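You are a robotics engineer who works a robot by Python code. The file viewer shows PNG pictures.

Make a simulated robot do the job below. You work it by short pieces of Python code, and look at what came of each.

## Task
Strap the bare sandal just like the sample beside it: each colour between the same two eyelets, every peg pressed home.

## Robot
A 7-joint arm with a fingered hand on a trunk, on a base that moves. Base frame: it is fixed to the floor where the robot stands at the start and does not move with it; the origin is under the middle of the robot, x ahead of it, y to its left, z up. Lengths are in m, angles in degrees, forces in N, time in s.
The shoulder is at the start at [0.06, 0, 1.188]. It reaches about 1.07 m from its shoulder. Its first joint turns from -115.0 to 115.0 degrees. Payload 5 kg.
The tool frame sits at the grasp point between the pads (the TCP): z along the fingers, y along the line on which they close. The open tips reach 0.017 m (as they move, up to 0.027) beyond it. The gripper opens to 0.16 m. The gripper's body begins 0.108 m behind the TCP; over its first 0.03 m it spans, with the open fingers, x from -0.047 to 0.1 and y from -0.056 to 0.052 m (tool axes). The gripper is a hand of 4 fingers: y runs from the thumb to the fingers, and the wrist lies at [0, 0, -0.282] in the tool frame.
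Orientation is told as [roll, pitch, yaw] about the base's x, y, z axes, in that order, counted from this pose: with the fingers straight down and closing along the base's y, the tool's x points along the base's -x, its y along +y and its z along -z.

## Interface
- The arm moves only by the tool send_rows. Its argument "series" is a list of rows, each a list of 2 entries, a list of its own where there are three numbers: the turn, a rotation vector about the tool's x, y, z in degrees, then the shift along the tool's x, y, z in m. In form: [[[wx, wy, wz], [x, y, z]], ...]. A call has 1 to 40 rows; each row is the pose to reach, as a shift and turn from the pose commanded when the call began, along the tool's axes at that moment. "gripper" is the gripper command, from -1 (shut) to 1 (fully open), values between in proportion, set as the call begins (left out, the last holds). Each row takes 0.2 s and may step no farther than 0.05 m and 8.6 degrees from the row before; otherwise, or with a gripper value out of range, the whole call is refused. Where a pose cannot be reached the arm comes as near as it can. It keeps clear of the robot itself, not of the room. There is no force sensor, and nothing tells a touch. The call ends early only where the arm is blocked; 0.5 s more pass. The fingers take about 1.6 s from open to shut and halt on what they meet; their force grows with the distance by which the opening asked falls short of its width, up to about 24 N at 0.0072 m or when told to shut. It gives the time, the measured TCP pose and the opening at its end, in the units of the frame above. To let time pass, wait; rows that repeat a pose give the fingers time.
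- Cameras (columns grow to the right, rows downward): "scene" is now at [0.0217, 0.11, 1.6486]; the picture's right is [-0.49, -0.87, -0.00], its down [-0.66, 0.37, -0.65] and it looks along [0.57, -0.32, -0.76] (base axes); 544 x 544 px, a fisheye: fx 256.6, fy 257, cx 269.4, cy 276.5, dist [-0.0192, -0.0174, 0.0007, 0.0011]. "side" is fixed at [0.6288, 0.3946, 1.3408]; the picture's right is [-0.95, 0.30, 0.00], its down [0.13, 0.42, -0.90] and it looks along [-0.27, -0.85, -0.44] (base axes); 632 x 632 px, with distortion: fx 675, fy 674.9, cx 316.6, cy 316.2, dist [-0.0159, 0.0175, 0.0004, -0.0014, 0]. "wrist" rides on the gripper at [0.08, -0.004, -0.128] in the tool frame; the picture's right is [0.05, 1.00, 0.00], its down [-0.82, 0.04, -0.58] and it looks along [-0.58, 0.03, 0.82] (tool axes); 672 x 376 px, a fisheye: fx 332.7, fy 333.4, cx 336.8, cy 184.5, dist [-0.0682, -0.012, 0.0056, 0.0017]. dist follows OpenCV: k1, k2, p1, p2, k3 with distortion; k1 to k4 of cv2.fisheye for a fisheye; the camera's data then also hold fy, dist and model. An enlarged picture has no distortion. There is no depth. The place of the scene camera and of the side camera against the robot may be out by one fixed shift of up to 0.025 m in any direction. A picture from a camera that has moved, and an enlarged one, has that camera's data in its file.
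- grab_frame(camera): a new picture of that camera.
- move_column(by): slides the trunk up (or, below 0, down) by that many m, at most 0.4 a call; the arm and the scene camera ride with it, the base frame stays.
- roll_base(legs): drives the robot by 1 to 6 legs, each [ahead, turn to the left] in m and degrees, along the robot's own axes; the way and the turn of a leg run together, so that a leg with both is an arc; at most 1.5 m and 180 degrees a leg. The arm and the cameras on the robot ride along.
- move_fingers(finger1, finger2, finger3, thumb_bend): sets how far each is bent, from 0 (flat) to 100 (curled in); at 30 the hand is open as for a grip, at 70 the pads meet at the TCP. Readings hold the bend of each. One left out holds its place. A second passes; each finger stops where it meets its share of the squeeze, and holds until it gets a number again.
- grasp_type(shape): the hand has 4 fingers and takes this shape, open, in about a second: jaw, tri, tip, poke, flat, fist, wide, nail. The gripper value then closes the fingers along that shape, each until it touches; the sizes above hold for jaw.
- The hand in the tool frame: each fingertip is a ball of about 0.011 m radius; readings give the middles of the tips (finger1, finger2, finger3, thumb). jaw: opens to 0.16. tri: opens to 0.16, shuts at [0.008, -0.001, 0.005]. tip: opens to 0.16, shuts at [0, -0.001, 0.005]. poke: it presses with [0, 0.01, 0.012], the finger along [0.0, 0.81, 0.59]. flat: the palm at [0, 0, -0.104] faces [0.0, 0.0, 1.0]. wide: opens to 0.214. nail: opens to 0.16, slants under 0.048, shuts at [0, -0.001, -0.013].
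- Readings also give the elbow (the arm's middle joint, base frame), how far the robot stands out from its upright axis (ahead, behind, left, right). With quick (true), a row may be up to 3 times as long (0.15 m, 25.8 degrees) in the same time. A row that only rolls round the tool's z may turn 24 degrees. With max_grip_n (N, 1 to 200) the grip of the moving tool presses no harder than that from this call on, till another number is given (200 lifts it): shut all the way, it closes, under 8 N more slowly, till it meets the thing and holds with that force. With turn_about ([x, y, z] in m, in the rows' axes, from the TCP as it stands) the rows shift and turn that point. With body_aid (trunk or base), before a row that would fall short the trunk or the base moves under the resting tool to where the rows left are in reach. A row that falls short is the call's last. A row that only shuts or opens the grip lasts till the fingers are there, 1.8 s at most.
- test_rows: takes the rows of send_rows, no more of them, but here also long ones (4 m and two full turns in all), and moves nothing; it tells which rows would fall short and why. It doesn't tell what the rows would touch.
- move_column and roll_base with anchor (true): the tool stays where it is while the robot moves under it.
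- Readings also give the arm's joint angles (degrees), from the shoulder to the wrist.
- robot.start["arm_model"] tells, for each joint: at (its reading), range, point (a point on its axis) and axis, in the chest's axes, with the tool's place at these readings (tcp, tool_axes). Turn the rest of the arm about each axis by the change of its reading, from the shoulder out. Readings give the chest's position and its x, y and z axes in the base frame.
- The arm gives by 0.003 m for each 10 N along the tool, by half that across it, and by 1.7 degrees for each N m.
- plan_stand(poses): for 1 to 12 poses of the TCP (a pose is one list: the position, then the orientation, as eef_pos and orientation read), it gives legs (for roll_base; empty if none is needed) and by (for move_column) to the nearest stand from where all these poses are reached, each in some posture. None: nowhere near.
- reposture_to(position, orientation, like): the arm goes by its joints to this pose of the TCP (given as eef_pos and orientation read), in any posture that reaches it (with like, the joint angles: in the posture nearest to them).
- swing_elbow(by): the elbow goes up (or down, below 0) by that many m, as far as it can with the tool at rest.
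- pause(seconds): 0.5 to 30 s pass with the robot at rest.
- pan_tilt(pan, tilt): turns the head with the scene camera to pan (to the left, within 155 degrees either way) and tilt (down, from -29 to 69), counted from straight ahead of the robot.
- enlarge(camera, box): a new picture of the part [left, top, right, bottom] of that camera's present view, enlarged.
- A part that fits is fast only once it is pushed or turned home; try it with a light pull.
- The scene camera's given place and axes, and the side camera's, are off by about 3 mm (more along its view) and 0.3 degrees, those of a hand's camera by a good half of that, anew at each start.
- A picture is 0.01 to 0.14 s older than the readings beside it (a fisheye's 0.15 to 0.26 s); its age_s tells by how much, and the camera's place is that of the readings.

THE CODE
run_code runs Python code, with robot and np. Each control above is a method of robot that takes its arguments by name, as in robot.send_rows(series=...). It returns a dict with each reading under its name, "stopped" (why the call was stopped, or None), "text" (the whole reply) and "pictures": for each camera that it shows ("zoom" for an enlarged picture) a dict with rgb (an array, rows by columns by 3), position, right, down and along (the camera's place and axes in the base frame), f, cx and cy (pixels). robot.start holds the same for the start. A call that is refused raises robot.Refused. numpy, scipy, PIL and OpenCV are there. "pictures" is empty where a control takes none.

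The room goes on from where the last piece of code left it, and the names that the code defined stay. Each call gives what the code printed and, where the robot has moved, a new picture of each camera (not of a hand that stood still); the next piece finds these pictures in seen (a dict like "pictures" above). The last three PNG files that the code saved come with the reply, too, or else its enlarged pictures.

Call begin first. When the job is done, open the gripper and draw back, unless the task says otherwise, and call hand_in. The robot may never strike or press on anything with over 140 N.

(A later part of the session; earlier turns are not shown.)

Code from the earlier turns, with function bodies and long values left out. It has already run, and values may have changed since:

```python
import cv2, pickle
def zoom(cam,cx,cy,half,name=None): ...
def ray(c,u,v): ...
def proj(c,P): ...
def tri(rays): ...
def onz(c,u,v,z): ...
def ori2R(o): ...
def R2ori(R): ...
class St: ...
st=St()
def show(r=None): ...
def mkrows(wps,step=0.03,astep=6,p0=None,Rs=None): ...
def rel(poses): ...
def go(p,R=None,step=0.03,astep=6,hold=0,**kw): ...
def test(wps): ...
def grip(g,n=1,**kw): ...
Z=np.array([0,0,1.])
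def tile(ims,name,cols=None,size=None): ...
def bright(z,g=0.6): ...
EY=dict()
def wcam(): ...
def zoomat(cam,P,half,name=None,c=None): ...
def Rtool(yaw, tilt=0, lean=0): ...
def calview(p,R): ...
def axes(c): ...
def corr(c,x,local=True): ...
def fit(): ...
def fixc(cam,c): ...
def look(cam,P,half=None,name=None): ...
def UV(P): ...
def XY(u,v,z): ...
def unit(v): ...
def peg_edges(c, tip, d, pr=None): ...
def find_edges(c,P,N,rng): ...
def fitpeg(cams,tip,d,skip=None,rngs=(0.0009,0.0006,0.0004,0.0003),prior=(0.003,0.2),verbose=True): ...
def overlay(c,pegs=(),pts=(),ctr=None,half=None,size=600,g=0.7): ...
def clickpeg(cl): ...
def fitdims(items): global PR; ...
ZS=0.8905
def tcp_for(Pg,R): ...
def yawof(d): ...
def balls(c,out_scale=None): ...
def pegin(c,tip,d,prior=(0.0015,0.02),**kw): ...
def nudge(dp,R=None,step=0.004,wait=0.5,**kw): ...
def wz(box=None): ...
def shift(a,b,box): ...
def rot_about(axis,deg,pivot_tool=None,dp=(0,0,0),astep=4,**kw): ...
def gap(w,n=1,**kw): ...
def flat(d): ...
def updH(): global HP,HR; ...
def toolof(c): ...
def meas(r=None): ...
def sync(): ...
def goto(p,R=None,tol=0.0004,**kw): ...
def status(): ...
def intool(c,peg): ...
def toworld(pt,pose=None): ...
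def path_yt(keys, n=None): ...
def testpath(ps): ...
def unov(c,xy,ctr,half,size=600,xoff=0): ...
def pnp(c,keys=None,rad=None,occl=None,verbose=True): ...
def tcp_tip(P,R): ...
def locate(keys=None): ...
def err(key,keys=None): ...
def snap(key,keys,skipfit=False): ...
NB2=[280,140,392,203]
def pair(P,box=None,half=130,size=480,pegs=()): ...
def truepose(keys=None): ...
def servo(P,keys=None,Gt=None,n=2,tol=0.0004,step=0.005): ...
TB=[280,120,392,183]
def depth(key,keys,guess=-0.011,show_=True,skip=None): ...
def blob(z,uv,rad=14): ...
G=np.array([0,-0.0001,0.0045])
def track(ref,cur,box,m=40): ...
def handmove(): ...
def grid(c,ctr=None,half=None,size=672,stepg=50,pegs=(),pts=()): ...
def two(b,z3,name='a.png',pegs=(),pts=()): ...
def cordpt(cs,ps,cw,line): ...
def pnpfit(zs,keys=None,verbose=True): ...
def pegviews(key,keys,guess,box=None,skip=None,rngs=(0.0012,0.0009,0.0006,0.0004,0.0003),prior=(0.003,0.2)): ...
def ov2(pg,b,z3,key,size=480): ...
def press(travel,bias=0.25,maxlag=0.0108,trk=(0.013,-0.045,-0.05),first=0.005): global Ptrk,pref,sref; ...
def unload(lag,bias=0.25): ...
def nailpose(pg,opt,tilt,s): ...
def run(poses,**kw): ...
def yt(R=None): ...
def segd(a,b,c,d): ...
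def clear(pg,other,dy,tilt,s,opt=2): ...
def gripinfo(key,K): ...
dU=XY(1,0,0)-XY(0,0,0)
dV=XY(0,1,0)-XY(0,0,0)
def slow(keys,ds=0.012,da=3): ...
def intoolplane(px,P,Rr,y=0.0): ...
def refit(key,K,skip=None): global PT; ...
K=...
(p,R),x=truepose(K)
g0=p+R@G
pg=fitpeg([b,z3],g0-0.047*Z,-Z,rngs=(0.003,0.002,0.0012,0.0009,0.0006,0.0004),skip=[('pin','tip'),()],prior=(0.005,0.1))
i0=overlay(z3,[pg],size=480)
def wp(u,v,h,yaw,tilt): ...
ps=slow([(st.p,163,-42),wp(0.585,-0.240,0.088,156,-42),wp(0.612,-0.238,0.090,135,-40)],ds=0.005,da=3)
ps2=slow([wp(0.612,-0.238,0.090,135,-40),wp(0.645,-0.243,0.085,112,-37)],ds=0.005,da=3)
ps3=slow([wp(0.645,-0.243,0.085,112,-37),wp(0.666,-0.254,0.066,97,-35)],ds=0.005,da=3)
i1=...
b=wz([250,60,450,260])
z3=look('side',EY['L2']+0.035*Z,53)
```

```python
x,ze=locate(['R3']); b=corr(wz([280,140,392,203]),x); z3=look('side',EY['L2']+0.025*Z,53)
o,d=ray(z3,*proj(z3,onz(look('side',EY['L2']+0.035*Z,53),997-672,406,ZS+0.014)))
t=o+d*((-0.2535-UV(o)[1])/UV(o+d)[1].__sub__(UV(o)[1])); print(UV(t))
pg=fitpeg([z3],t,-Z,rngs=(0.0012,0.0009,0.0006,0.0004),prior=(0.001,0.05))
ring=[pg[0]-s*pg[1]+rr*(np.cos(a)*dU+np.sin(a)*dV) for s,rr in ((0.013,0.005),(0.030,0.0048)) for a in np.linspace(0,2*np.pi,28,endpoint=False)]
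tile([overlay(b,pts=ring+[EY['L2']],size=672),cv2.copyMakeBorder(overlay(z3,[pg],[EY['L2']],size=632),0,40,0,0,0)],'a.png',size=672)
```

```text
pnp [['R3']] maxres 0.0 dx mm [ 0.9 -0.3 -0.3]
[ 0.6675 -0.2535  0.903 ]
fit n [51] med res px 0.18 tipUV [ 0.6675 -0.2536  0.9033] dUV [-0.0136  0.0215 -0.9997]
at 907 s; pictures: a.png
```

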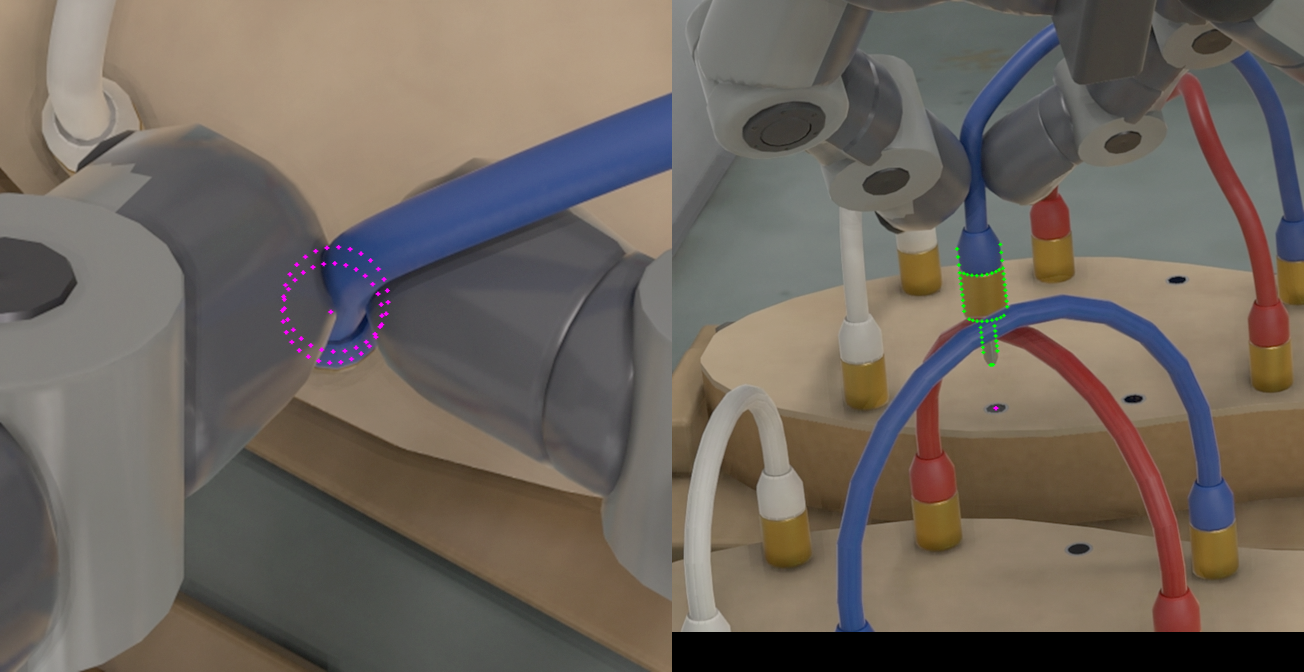

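```python
def hangfit(guess,key='L2',keys=('R3',),skip=None,vert=True):
    x,ze=locate(list(keys)); b=corr(wz([280,140,392,203]),x); z3=look('side',EY[key]+0.025*Z,53)
    pg=fitpeg([z3],*guess,rngs=(0.0015,0.0009,0.0006,0.0004),prior=(0.0015,0.03),skip=skip,verbose=False)
    o=z3['position']; rgb=b['rgb'].astype(float); blue=(rgb[...,2]-rgb[...,0])
    def ringpts(tip,s,rr): return np.array([tip-s*pg[1]+rr*(np.cos(a)*dU+np.sin(a)*dV) for a in np.linspace(0,2*np.pi,72,endpoint=False)])
    q=proj(b,ringpts(pg[0],0.025,0.0048)); j=q[:,1].argmax(); cx=int(round(q[j,0]))+4
    col=blue[:,cx-2:cx+3].mean(1); y0=int(q[j,1])-45; ys=[y for y in range(y0,y0+100) if col[y]>18]; yr=max(ys)+0.5
    best=min((abs(proj(b,ringpts(o+(pg[0]-o)*k,0.025,0.0048))[:,1].max()-yr),k) for k in np.linspace(0.99,1.01,201))
    tip=o+(pg[0]-o)*best[1]; pg=(tip,pg[1]); p,R=toolof(b)
    print('rim row',yr,'tip-eyelet',np.round(UV(tip-EY[key])*1000,2),'dir',UV(pg[1]),'pinch-eyelet',np.round(UV(p+R@G-EY[key])*1000,1))
    ims=[overlay(b,pts=list(ringpts(tip,0.025,0.0048)[::3])+[EY[key]],ctr=(336,320),half=130,size=450),overlay(z3,[pg],[EY[key]],ctr=EY[key]+0.025*Z,half=135,size=450)]
    return pg,ims
pg,ims=hangfit(pg)
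e=pg[0]-EY['L2']; r=nudge(-e+0.005*Z,step=0.002,wait=1.0)
pg,ims2=hangfit((EY['L2']+0.005*Z,pg[1]))
tile(ims+ims2,'a.png',size=400)
```

```text
pnp [['R3']] maxres 0.0 dx mm [ 0.9 -0.3 -0.3]
rim row 366.5 tip-eyelet [-0.76  2.85 13.49] dir [-0.0124  0.0218 -0.9997] pinch-eyelet [-1.7  1.6 65. ]
pnp [['R3']] maxres 0.0 dx mm [ 0.4 -0.5 -0.2]
rim row 365.5 tip-eyelet [-0.44  0.26  5.49] dir [-0.0089  0.0359 -0.9993] pinch-eyelet [-0.9 -1.  56.9]
at 909 s; pictures: scene, wrist, side, a.png
```

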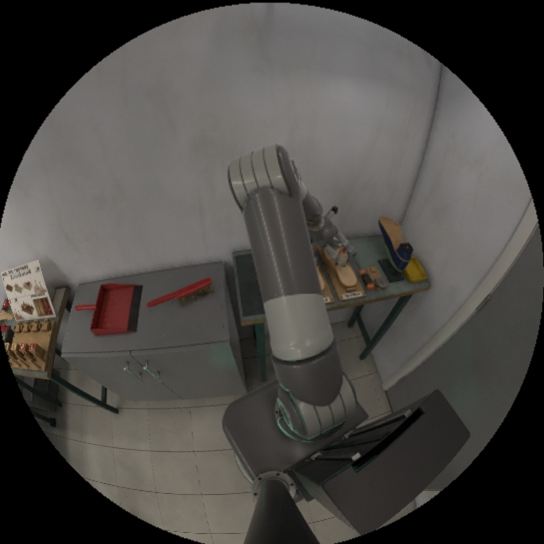

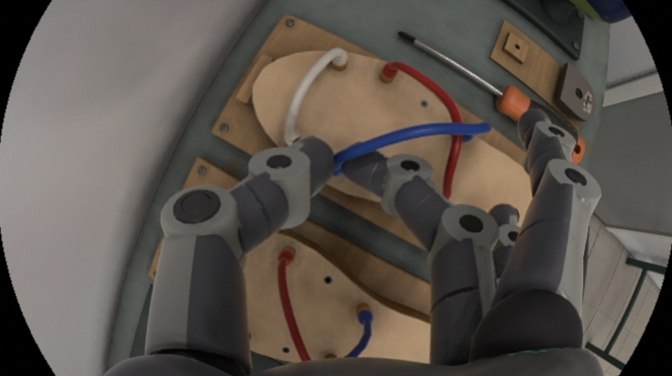

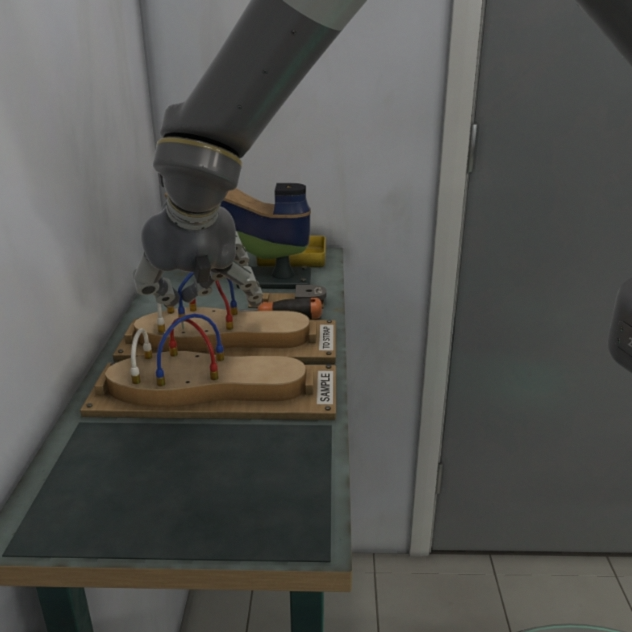

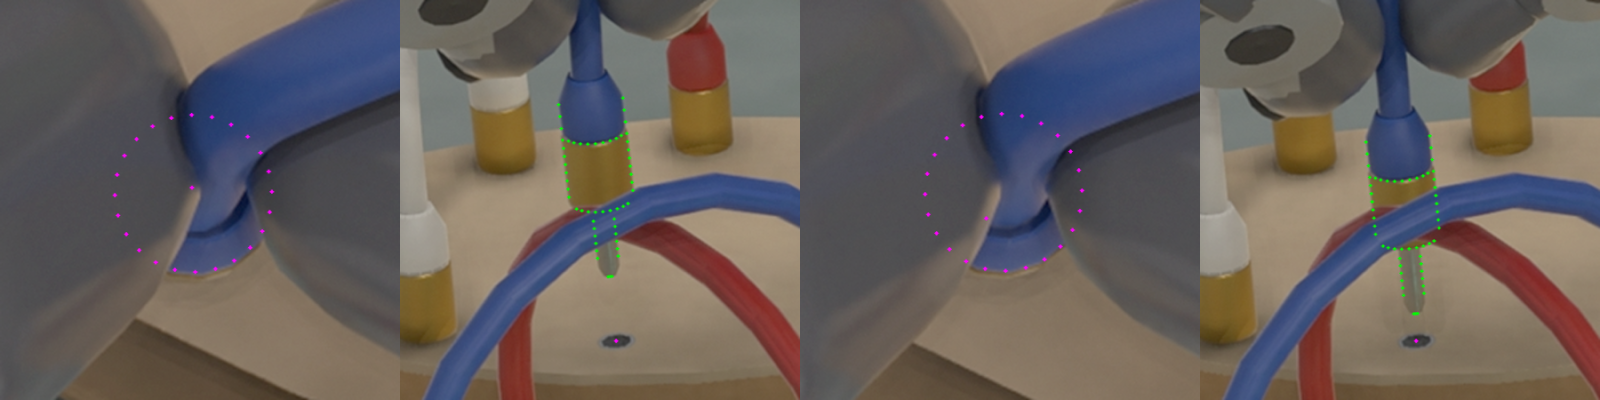

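```python
r=nudge(0.0003*dU-0.004*Z,step=0.001,wait=0.7)
pg,ims=hangfit((EY['L2']+0.0015*Z,pg[1]),skip=[('tip',)])
e=pg[0]-EY['L2']; e[2]=0
r=nudge(-0.7*e-(pg[0][2]-ZS+0.0022)*Z,step=0.001,wait=0.7)
pg,ims2=hangfit((EY['L2']-0.002*Z,pg[1]),skip=[('tip',)])
z4=look('side',EY['L2']+0.025*Z,53)
tile([ims[1]]+ims2+[overlay(z4,ctr=EY['L2']+0.004*Z,half=55,size=450)],'a.png',size=400)
```

```text
pnp [['R3']] maxres 0.0 dx mm [ 0.9 -0.4 -0.4]
rim row 364.5 tip-eyelet [-0.52  0.56  1.41] dir [-0.0159  0.0553 -0.9983] pinch-eyelet [-0.8 -1.  52.7]
pnp [['R3']] maxres 0.0 dx mm [ 1.  -0.6 -0.4]
rim row 366.5 tip-eyelet [-0.22  0.74 -1.94] dir [-0.0239  0.059  -0.998 ] pinch-eyelet [ 0.3 -0.8 50.5]
at 913 s; pictures: scene, wrist, side, a.png
```

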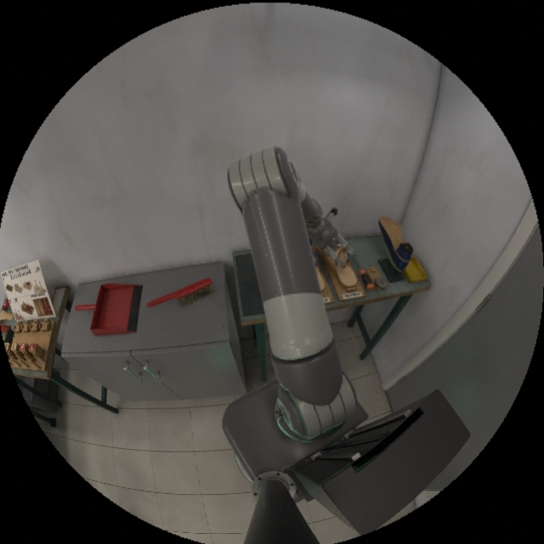

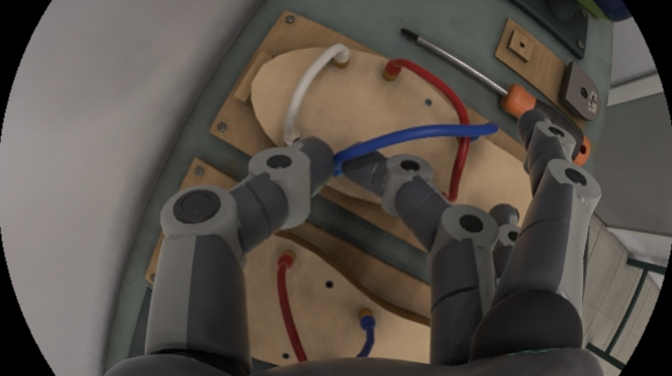

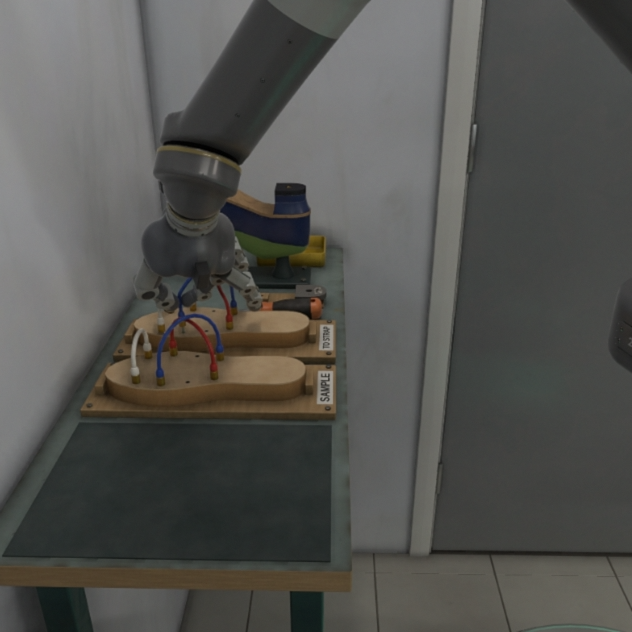

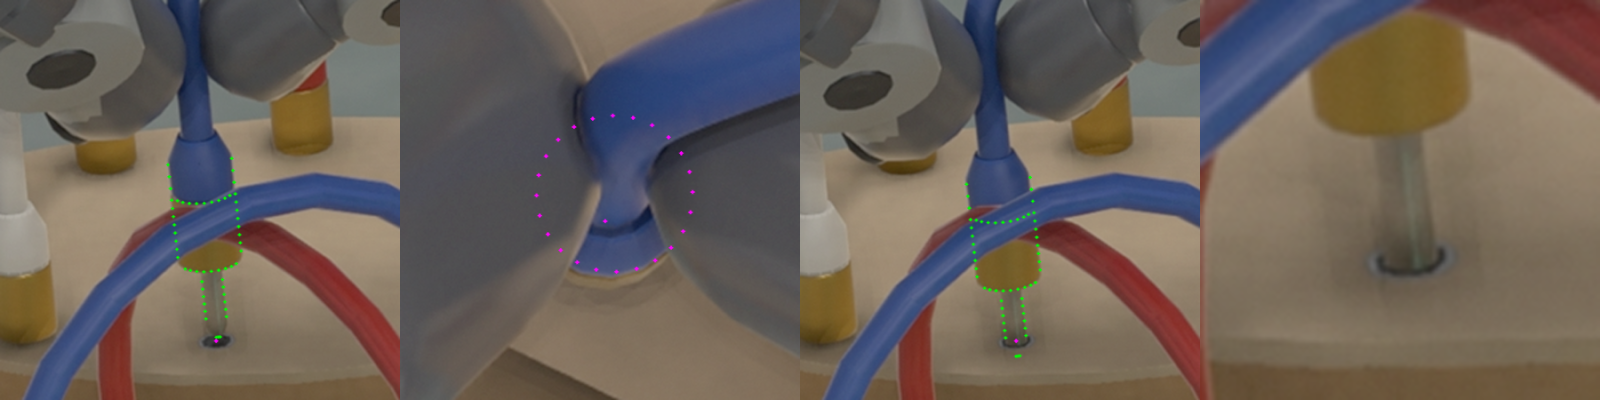

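```python
def topoff(pg): 
    c=pg[0]-0.025*pg[1]-EY['L2']; c[2]=0; return c
print('top',UV(topoff(pg))*1000)
r=nudge(-1.3*topoff(pg)-0.0005*Z,step=0.001)
out=[]
for i in range(7):
    pg,ims=hangfit((pg[0]-0.0007*Z,unit(pg[1]-Z)),skip=[('tip',)]); to=topoff(pg); print('top',np.round(UV(to)*1000,2),'cmd z',round(st.p[2]*1000,1))
    out.append(np.vstack([cv2.resize(a,(300,300),interpolation=cv2.INTER_AREA) for a in ims]))
    if np.linalg.norm(to)>0.003 or pg[0][2]-ZS<-0.007 or i==6: break
    r=nudge(-0.0015*Z-0.7*to,step=0.001)
tile(out[-5:],'a.png',size=600)
```

```text
top [ 0.3739 -0.7324  0.    ]
pnp [['R3']] maxres 0.0 dx mm [ 0.5 -1.1 -0.5]
rim row 366.5 tip-eyelet [-0.04  0.16 -2.57] dir [-0.0267  0.0081 -0.9996] pinch-eyelet [ 0.4 -0.3 48.5]
top [ 0.63 -0.04  0.  ] cmd z 942.3
pnp [['R3']] maxres 0.1 dx mm [ 0.7 -1.4 -0.6]
rim row 368.5 tip-eyelet [ 0.86 -3.56 -3.15] dir [ 0.0392 -0.1669 -0.9852] pinch-eyelet [-0.5  0.1 47.7]
top [-0.12  0.62  0.  ] cmd z 940.8
pnp [['R3']] maxres 0.1 dx mm [ 1.3 -1.1 -0.7]
rim row 377.5 tip-eyelet [-0.42 -1.28 -3.29] dir [ 0.0266 -0.0772 -0.9967] pinch-eyelet [-0.8 -0.4 46.6]
top [-1.09  0.65  0.  ] cmd z 939.3
pnp [['R3']] maxres 0.0 dx mm [ 0.5 -1.  -0.4]
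rim row 379.5 tip-eyelet [ 0.21 -1.32 -4.12] dir [ 0.0278 -0.032  -0.9991] pinch-eyelet [-0.  -1.8 44.4]
top [-0.48 -0.52  0.  ] cmd z 937.8
pnp [['R3']] maxres 0.1 dx mm [ 1.6  0.4 -0.4]
rim row 375.5 tip-eyelet [ 0.56 -0.1  -4.05] dir [ 0.0383 -0.0052 -0.9993] pinch-eyelet [-0.1 -0.9 43.6]
top [-0.39  0.03  0.  ] cmd z 936.3
pnp [['R3']] maxres 0.0 dx mm [-0.4 -0.4  0. ]
Traceback (most recent call last):
  File "code177", line 7, in <module>
    pg,ims=hangfit((pg[0]-0.0007*Z,unit(pg[1]-Z)),skip=[('tip',)]); to=topoff(pg); print('top',np.round(UV(to)*1000,2),'cmd z',round(st.p[2]*1000,1))
           ~~~~~~~^^^^^^^^^^^^^^^^^^^^^^^^^^^^^^^^^^^^^^^^^^^^^^^^
  File "code175", line 7, in hangfit
    col=blue[:,cx-2:cx+3].mean(1); y0=int(q[j,1])-45; ys=[y for y in range(y0,y0+100) if col[y]>18]; yr=max(ys)+0.5
                                                                                                        ~~~^^^^
ValueError: max() iterable argument is empty
at 920 s; pictures: scene, wrist, side, 2567_zoom.png, 2568_zoom.png, 2570_zoom.png
```

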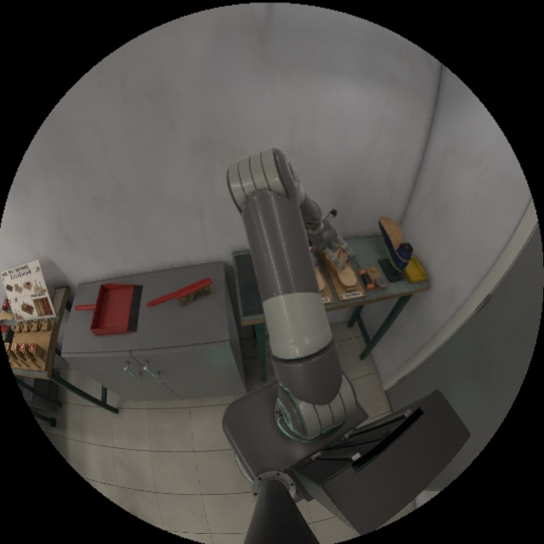

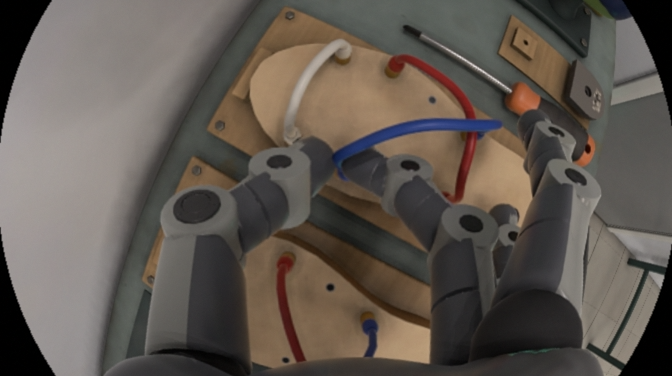

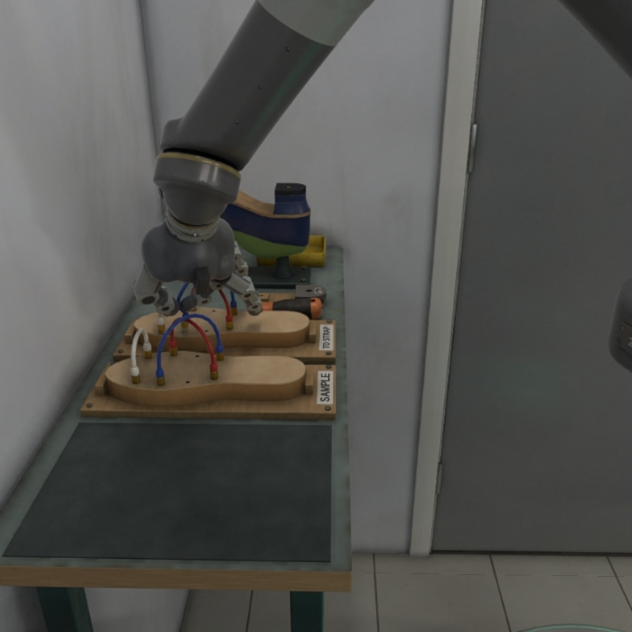

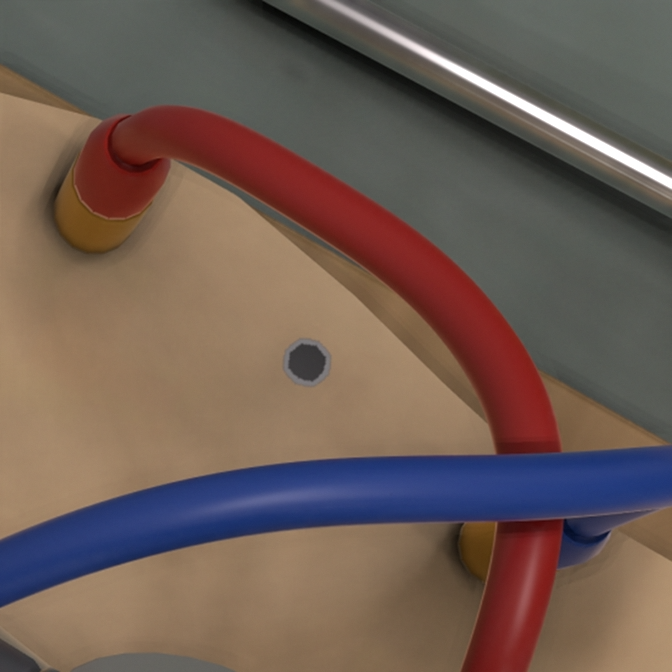

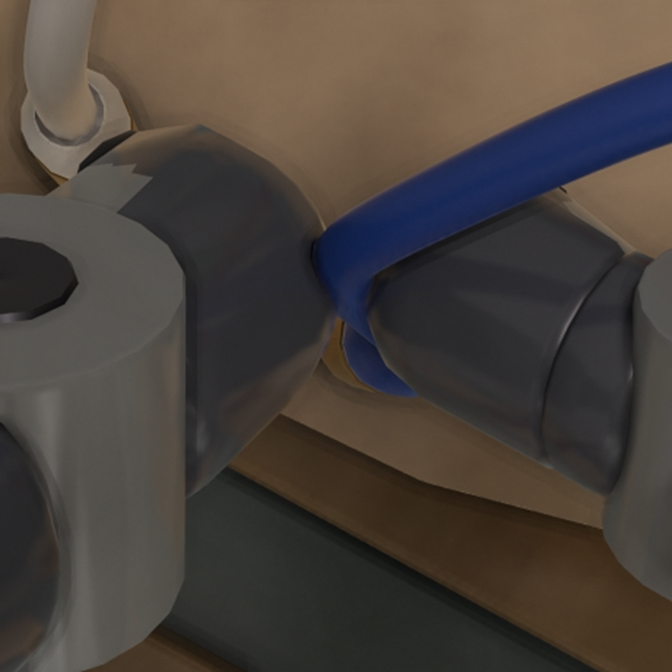

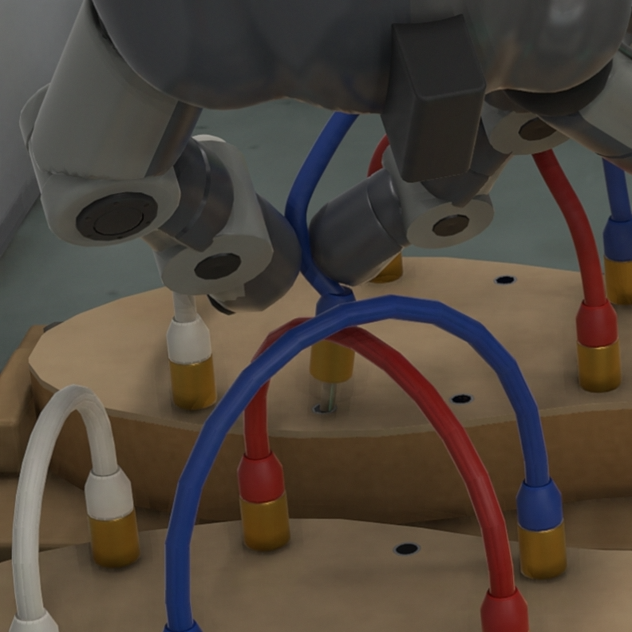

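```python
def closeL2(size=400):
    z=look('side',EY['L2']+0.025*Z,53); w=wz([280,140,392,203])
    return np.vstack([overlay(w,ctr=(345,320),half=130,size=size),overlay(z,ctr=EY['L2']+0.022*Z,half=120,size=size)])
out=[closeL2()]
r=nudge(0.002*Z,step=0.001); out.append(closeL2())
r=nudge(0.002*Z,step=0.001); out.append(closeL2()); status()
tile(out,'a.png',size=800)
```

```text
UV [ 0.6687 -0.2533  0.939 ] lag mm [-2.  -1.2  1.1] ori [-0.2 35.  97.2] gap 0.0 bend [23.0, 69.0, 23.0, 70.0] tips [-0.0003, 0.0118, 0.0083] [0.0002, -0.0127, 0.0059]
at 922 s; pictures: scene, wrist, side, a.png
```

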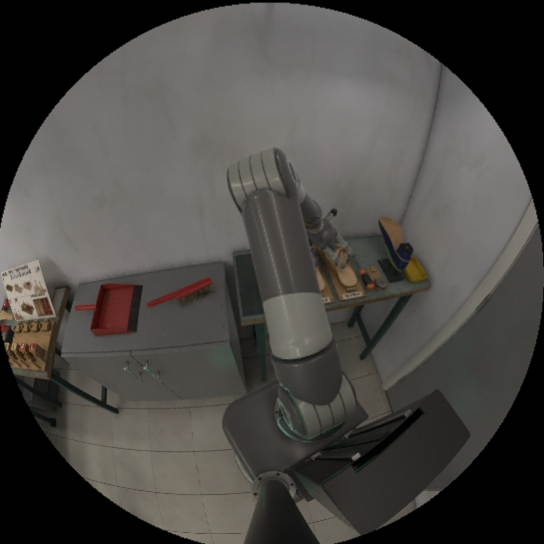

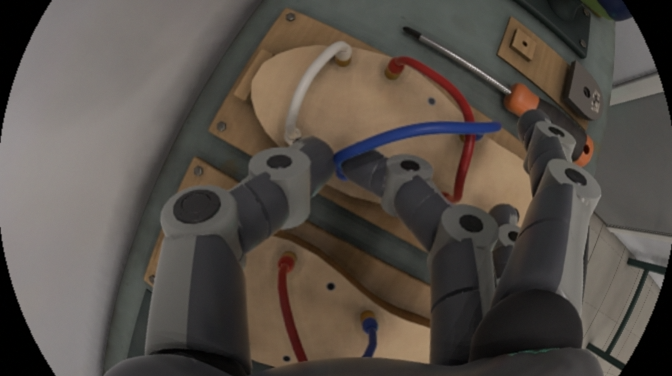

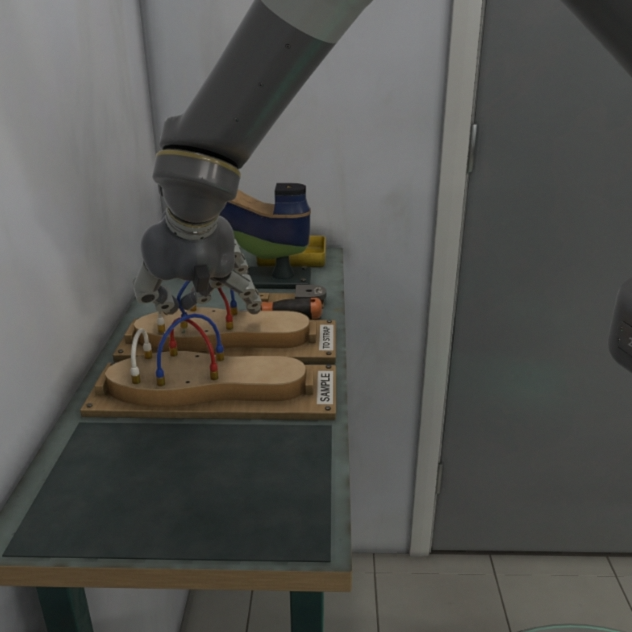

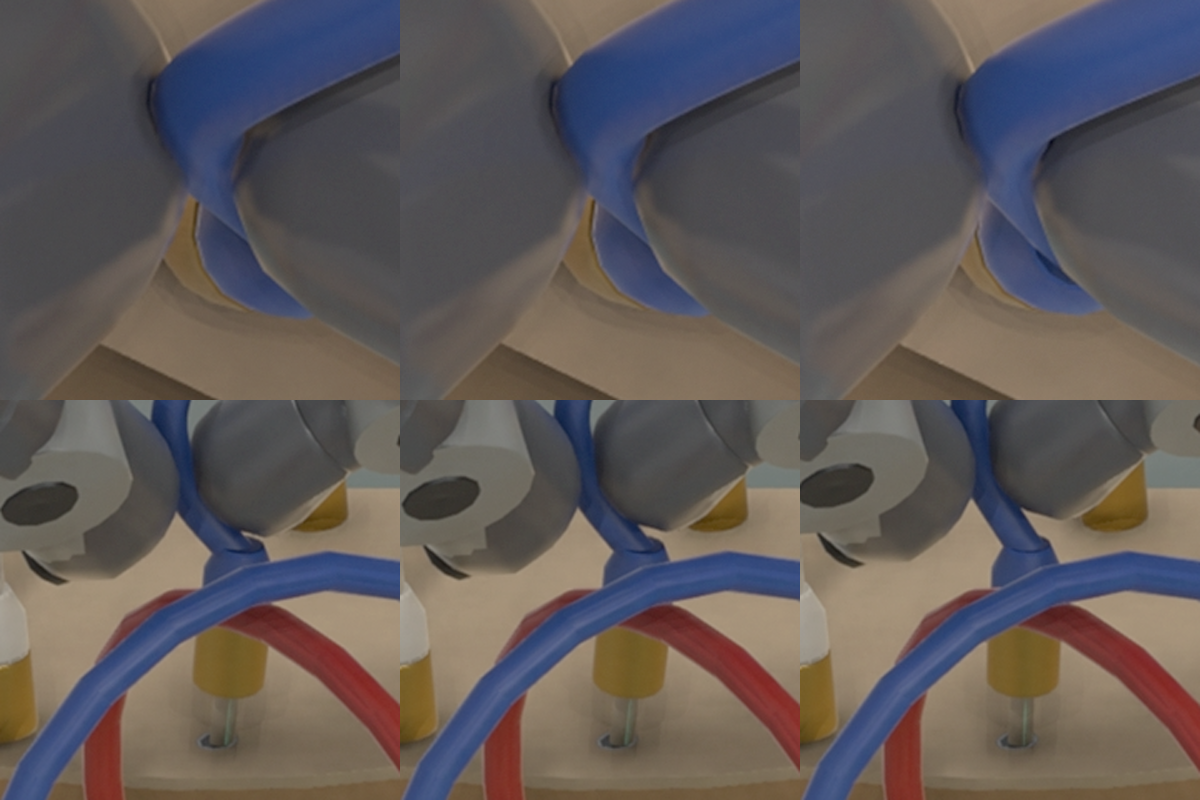

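```python
r=nudge(-0.0038*dU+0.0026*dV+0.0005*Z,step=0.001); out=[closeL2(360)]
r=gap(0.009); status(); out.append(closeL2(360))
c_=st.p+st.R@G-0.006*Z; R1=Rtool(97,-32)
r=go(c_-R1@G,R1,step=0.0015,astep=1); st.last=robot.pause(seconds=0.5); out.append(closeL2(360))
(p,R),x=truepose(['R3']); print('pinch-eyelet',UV(p+R@G-EY['L2'])*1000)
tile(out,'a.png',size=720)
```

```text
UV [ 0.6641 -0.2504  0.9397] lag mm [-1.2 -1.5  0.9] ori [-0.1 35.  97.2] gap 0.0102 bend [1.0, 68.0, 1.0, 67.0] tips [-0.0005, 0.0154, 0.005] [0.0, -0.0169, 0.0041]
pnp [['R3']] maxres 0.0 dx mm [ 1.2 -0.4 -0.5]
pinch-eyelet [-3.3776  0.9124 39.0731]
at 927 s; pictures: scene, wrist, side, a.png
```

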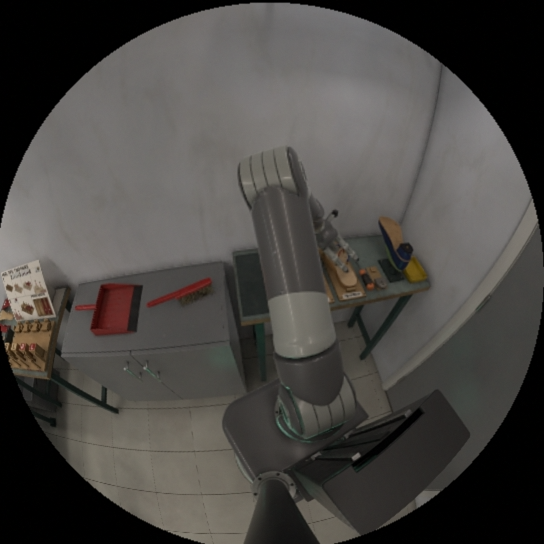

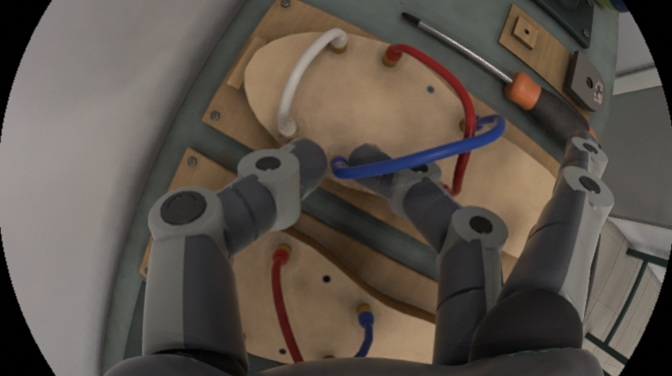

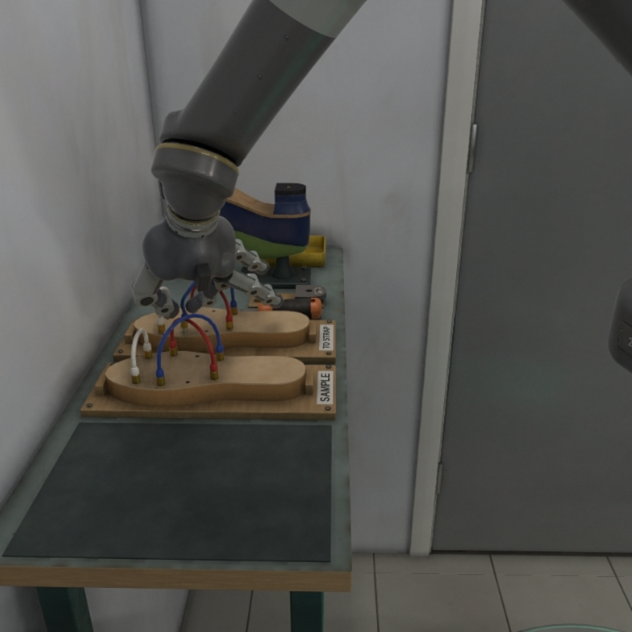

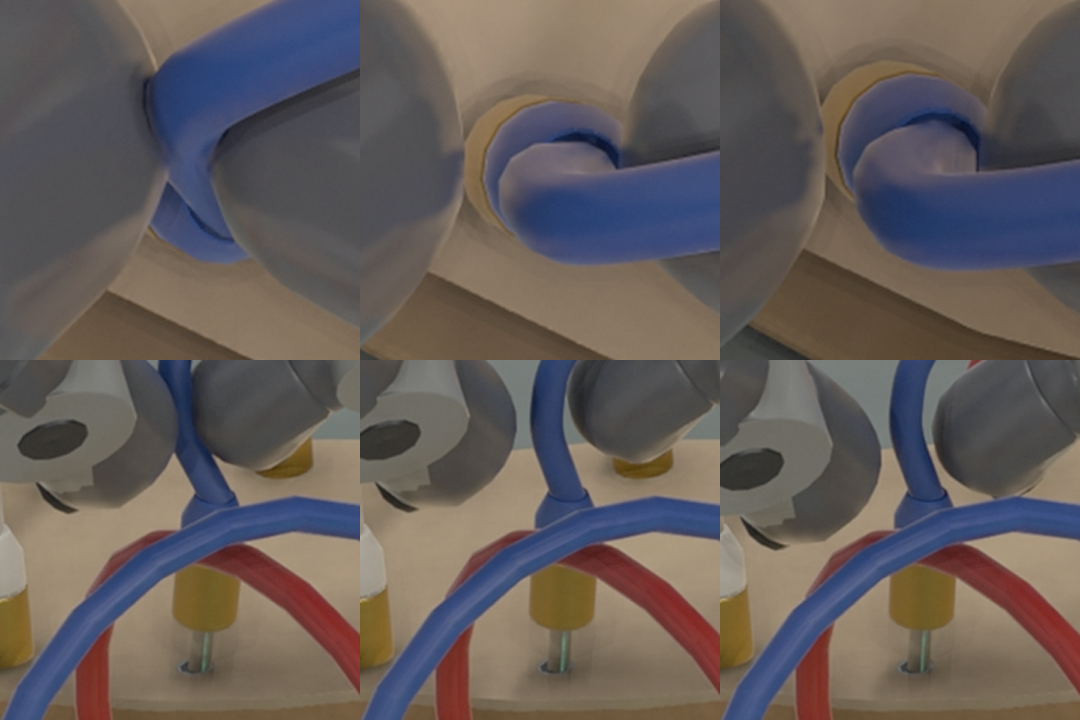

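```python
r=gap(0.014); Yp=flat(st.R[:,1])
c_=st.p+st.R@G-0.0092*Z+0.0007*Yp; R1=Rtool(97,-30)
r=go(c_-R1@G,R1,step=0.0015,astep=1); st.last=robot.pause(seconds=0.5); status()
(p,R),x=truepose(['R3']); print('pinch-eyelet',UV(p+R@G-EY['L2'])*1000)
b=corr(wz(TB),x); z3=look('side',EY['L2']+0.035*Z,53)
two(b,z3,'a.png',pts=[p+R@G])
```

```text
UV [ 0.6635 -0.2518  0.9239] lag mm [-1.  -0.7  1.7] ori [-0.  30.3 97.2] gap 0.0148 bend [1.0, 67.0, 1.0, 66.0] tips [0.0004, 0.0169, 0.0055] [-0.0003, -0.0198, 0.0036]
pnp [['R3']] maxres 0.0 dx mm [ 0.2 -0.3 -0.2]
pinch-eyelet [-3.45    1.1254 29.7034]
at 931 s; pictures: scene, wrist, side, a.png
```

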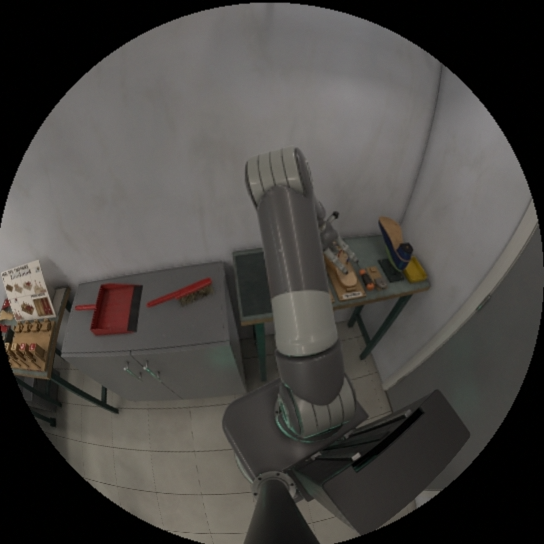

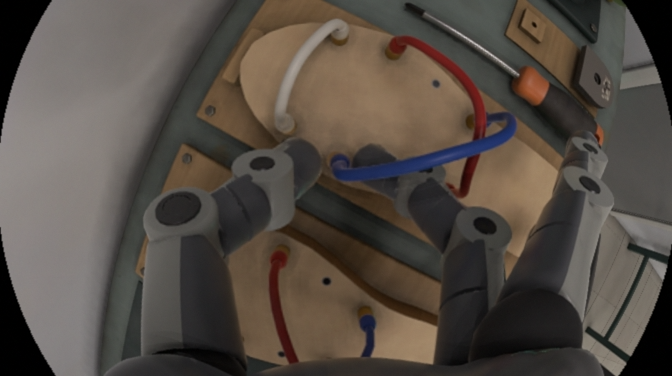

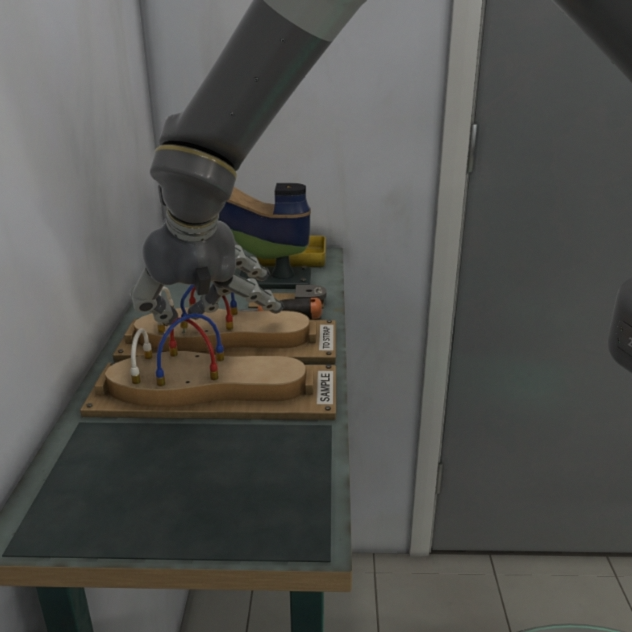

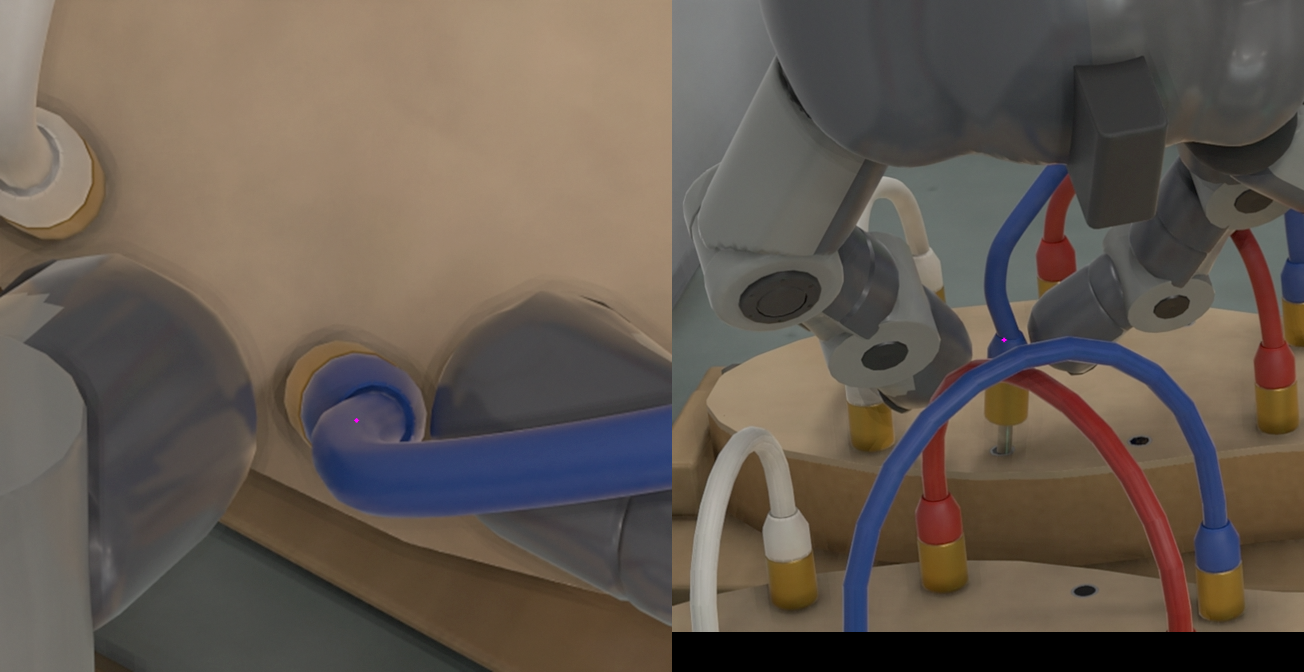

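```python
r=grip(-1,1,max_grip_n=10); st.last=robot.pause(seconds=0.5); status(); out=[closeL2(400)]
Pg=EY['L2']+0.029*Z
x=servo(Pg,['R3'],step=0.001); status(); out.append(closeL2(400))
tile(out,'a.png',size=800)
```

```text
UV [ 0.6635 -0.2518  0.9238] lag mm [-1.  -0.8  1.8] ori [-0.  30.3 97.2] gap 0.0069 bend [23.0, 70.0, 22.0, 68.0] tips [0.0003, 0.0117, 0.0063] [-0.0004, -0.0154, 0.004]
pnp [['R3']] maxres 0.0 dx mm [ 0.2 -0.3 -0.2]
servo err [ 3.45 -1.1  -0.61]
pnp [['R3']] maxres 0.0 dx mm [-0.2 -0.8 -0.2]
servo err [ 0.7   0.19 -0.38]
pnp [['R3']] maxres 0.0 dx mm [ 0.3 -1.4 -0.5]
servo err [-0.28  0.03 -0.46]
UV [ 0.6667 -0.2518  0.9234] lag mm [-0.1 -1.6  1.2] ori [-0.  30.3 97.1] gap 0.007 bend [27.0, 70.0, 27.0, 68.0] tips [0.0001, 0.0108, 0.0041] [-0.0004, -0.0154, 0.004]
at 935 s; pictures: scene, wrist, side, a.png
```

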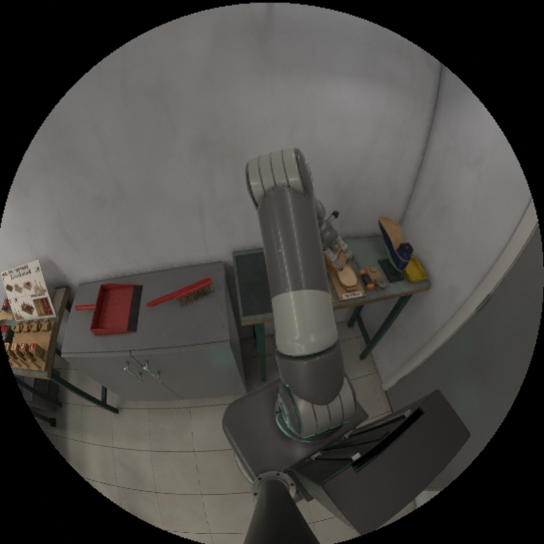

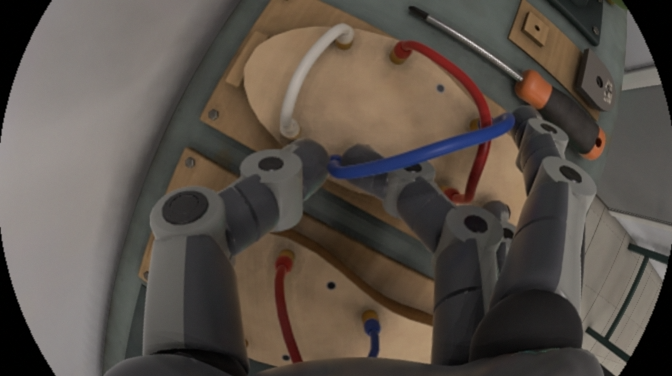

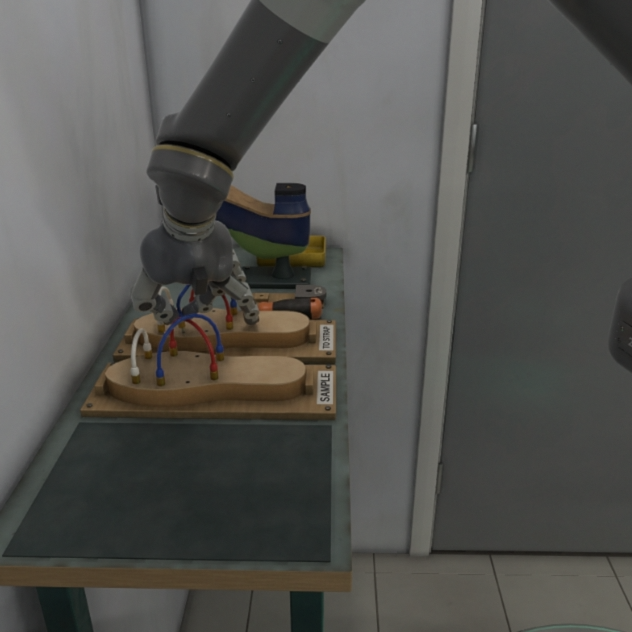

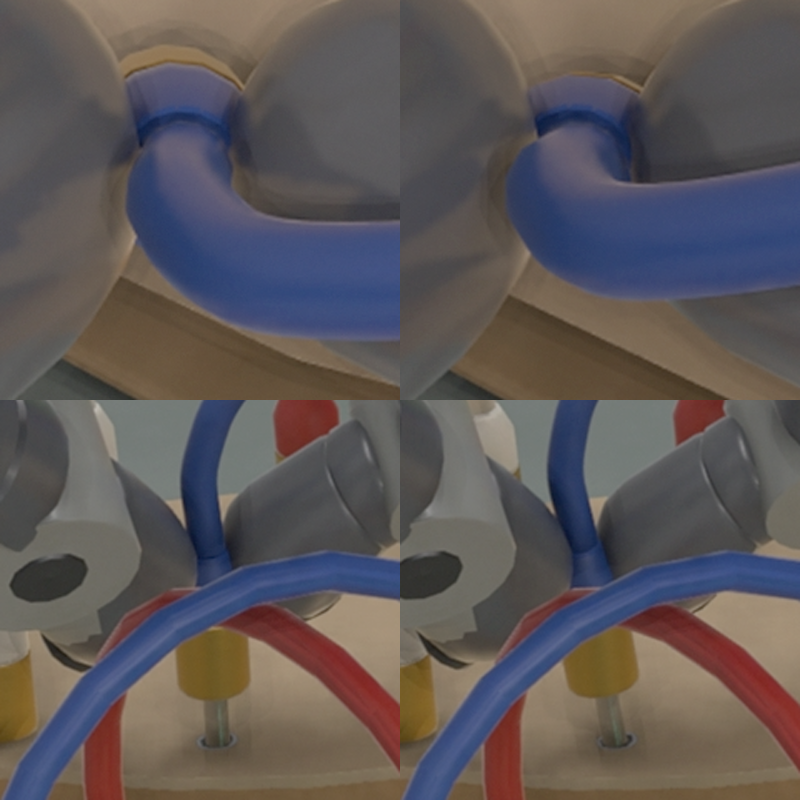

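```python
r=nudge(0.0019*Yp,step=0.001)
x,ze=locate(['R3']); b=corr(wz([280,140,392,203]),x); z3=look('side',EY['L2']+0.025*Z,53); p,R=toolof(b)
pg=fitpeg([z3],EY['L2']-0.0045*Z,-Z,rngs=(0.0012,0.0009,0.0006,0.0004),prior=(0.001,0.02),skip=[('tip',)]); print(UV(pg[0]-EY['L2'])*1000,'pinch',UV(p+R@np.array([0,-0.002,0.0045])-EY['L2'])*1000)
ring=[EY['L2']+0.0205*Z+0.0048*(np.cos(a)*dU+np.sin(a)*dV) for a in np.linspace(0,2*np.pi,28,endpoint=False)]
tile([overlay(b,pts=ring,ctr=(345,310),half=130,size=500),overlay(z3,[(EY['L2']-0.0045*Z,-Z)],ctr=EY['L2']+0.018*Z,half=100,size=500)],'a.png',size=500)
```

```text
pnp [['R3']] maxres 0.0 dx mm [ 0.6 -0.2 -0.3]
fit n [43] med res px 0.21 tipUV [ 0.668  -0.2556  0.8886] dUV [ 0.0134 -0.1605 -0.9869]
[ 0.0815 -0.2911 -1.8592] pinch [ 0.7492  0.5942 30.3308]
at 936 s; pictures: scene, wrist, side, a.png
```

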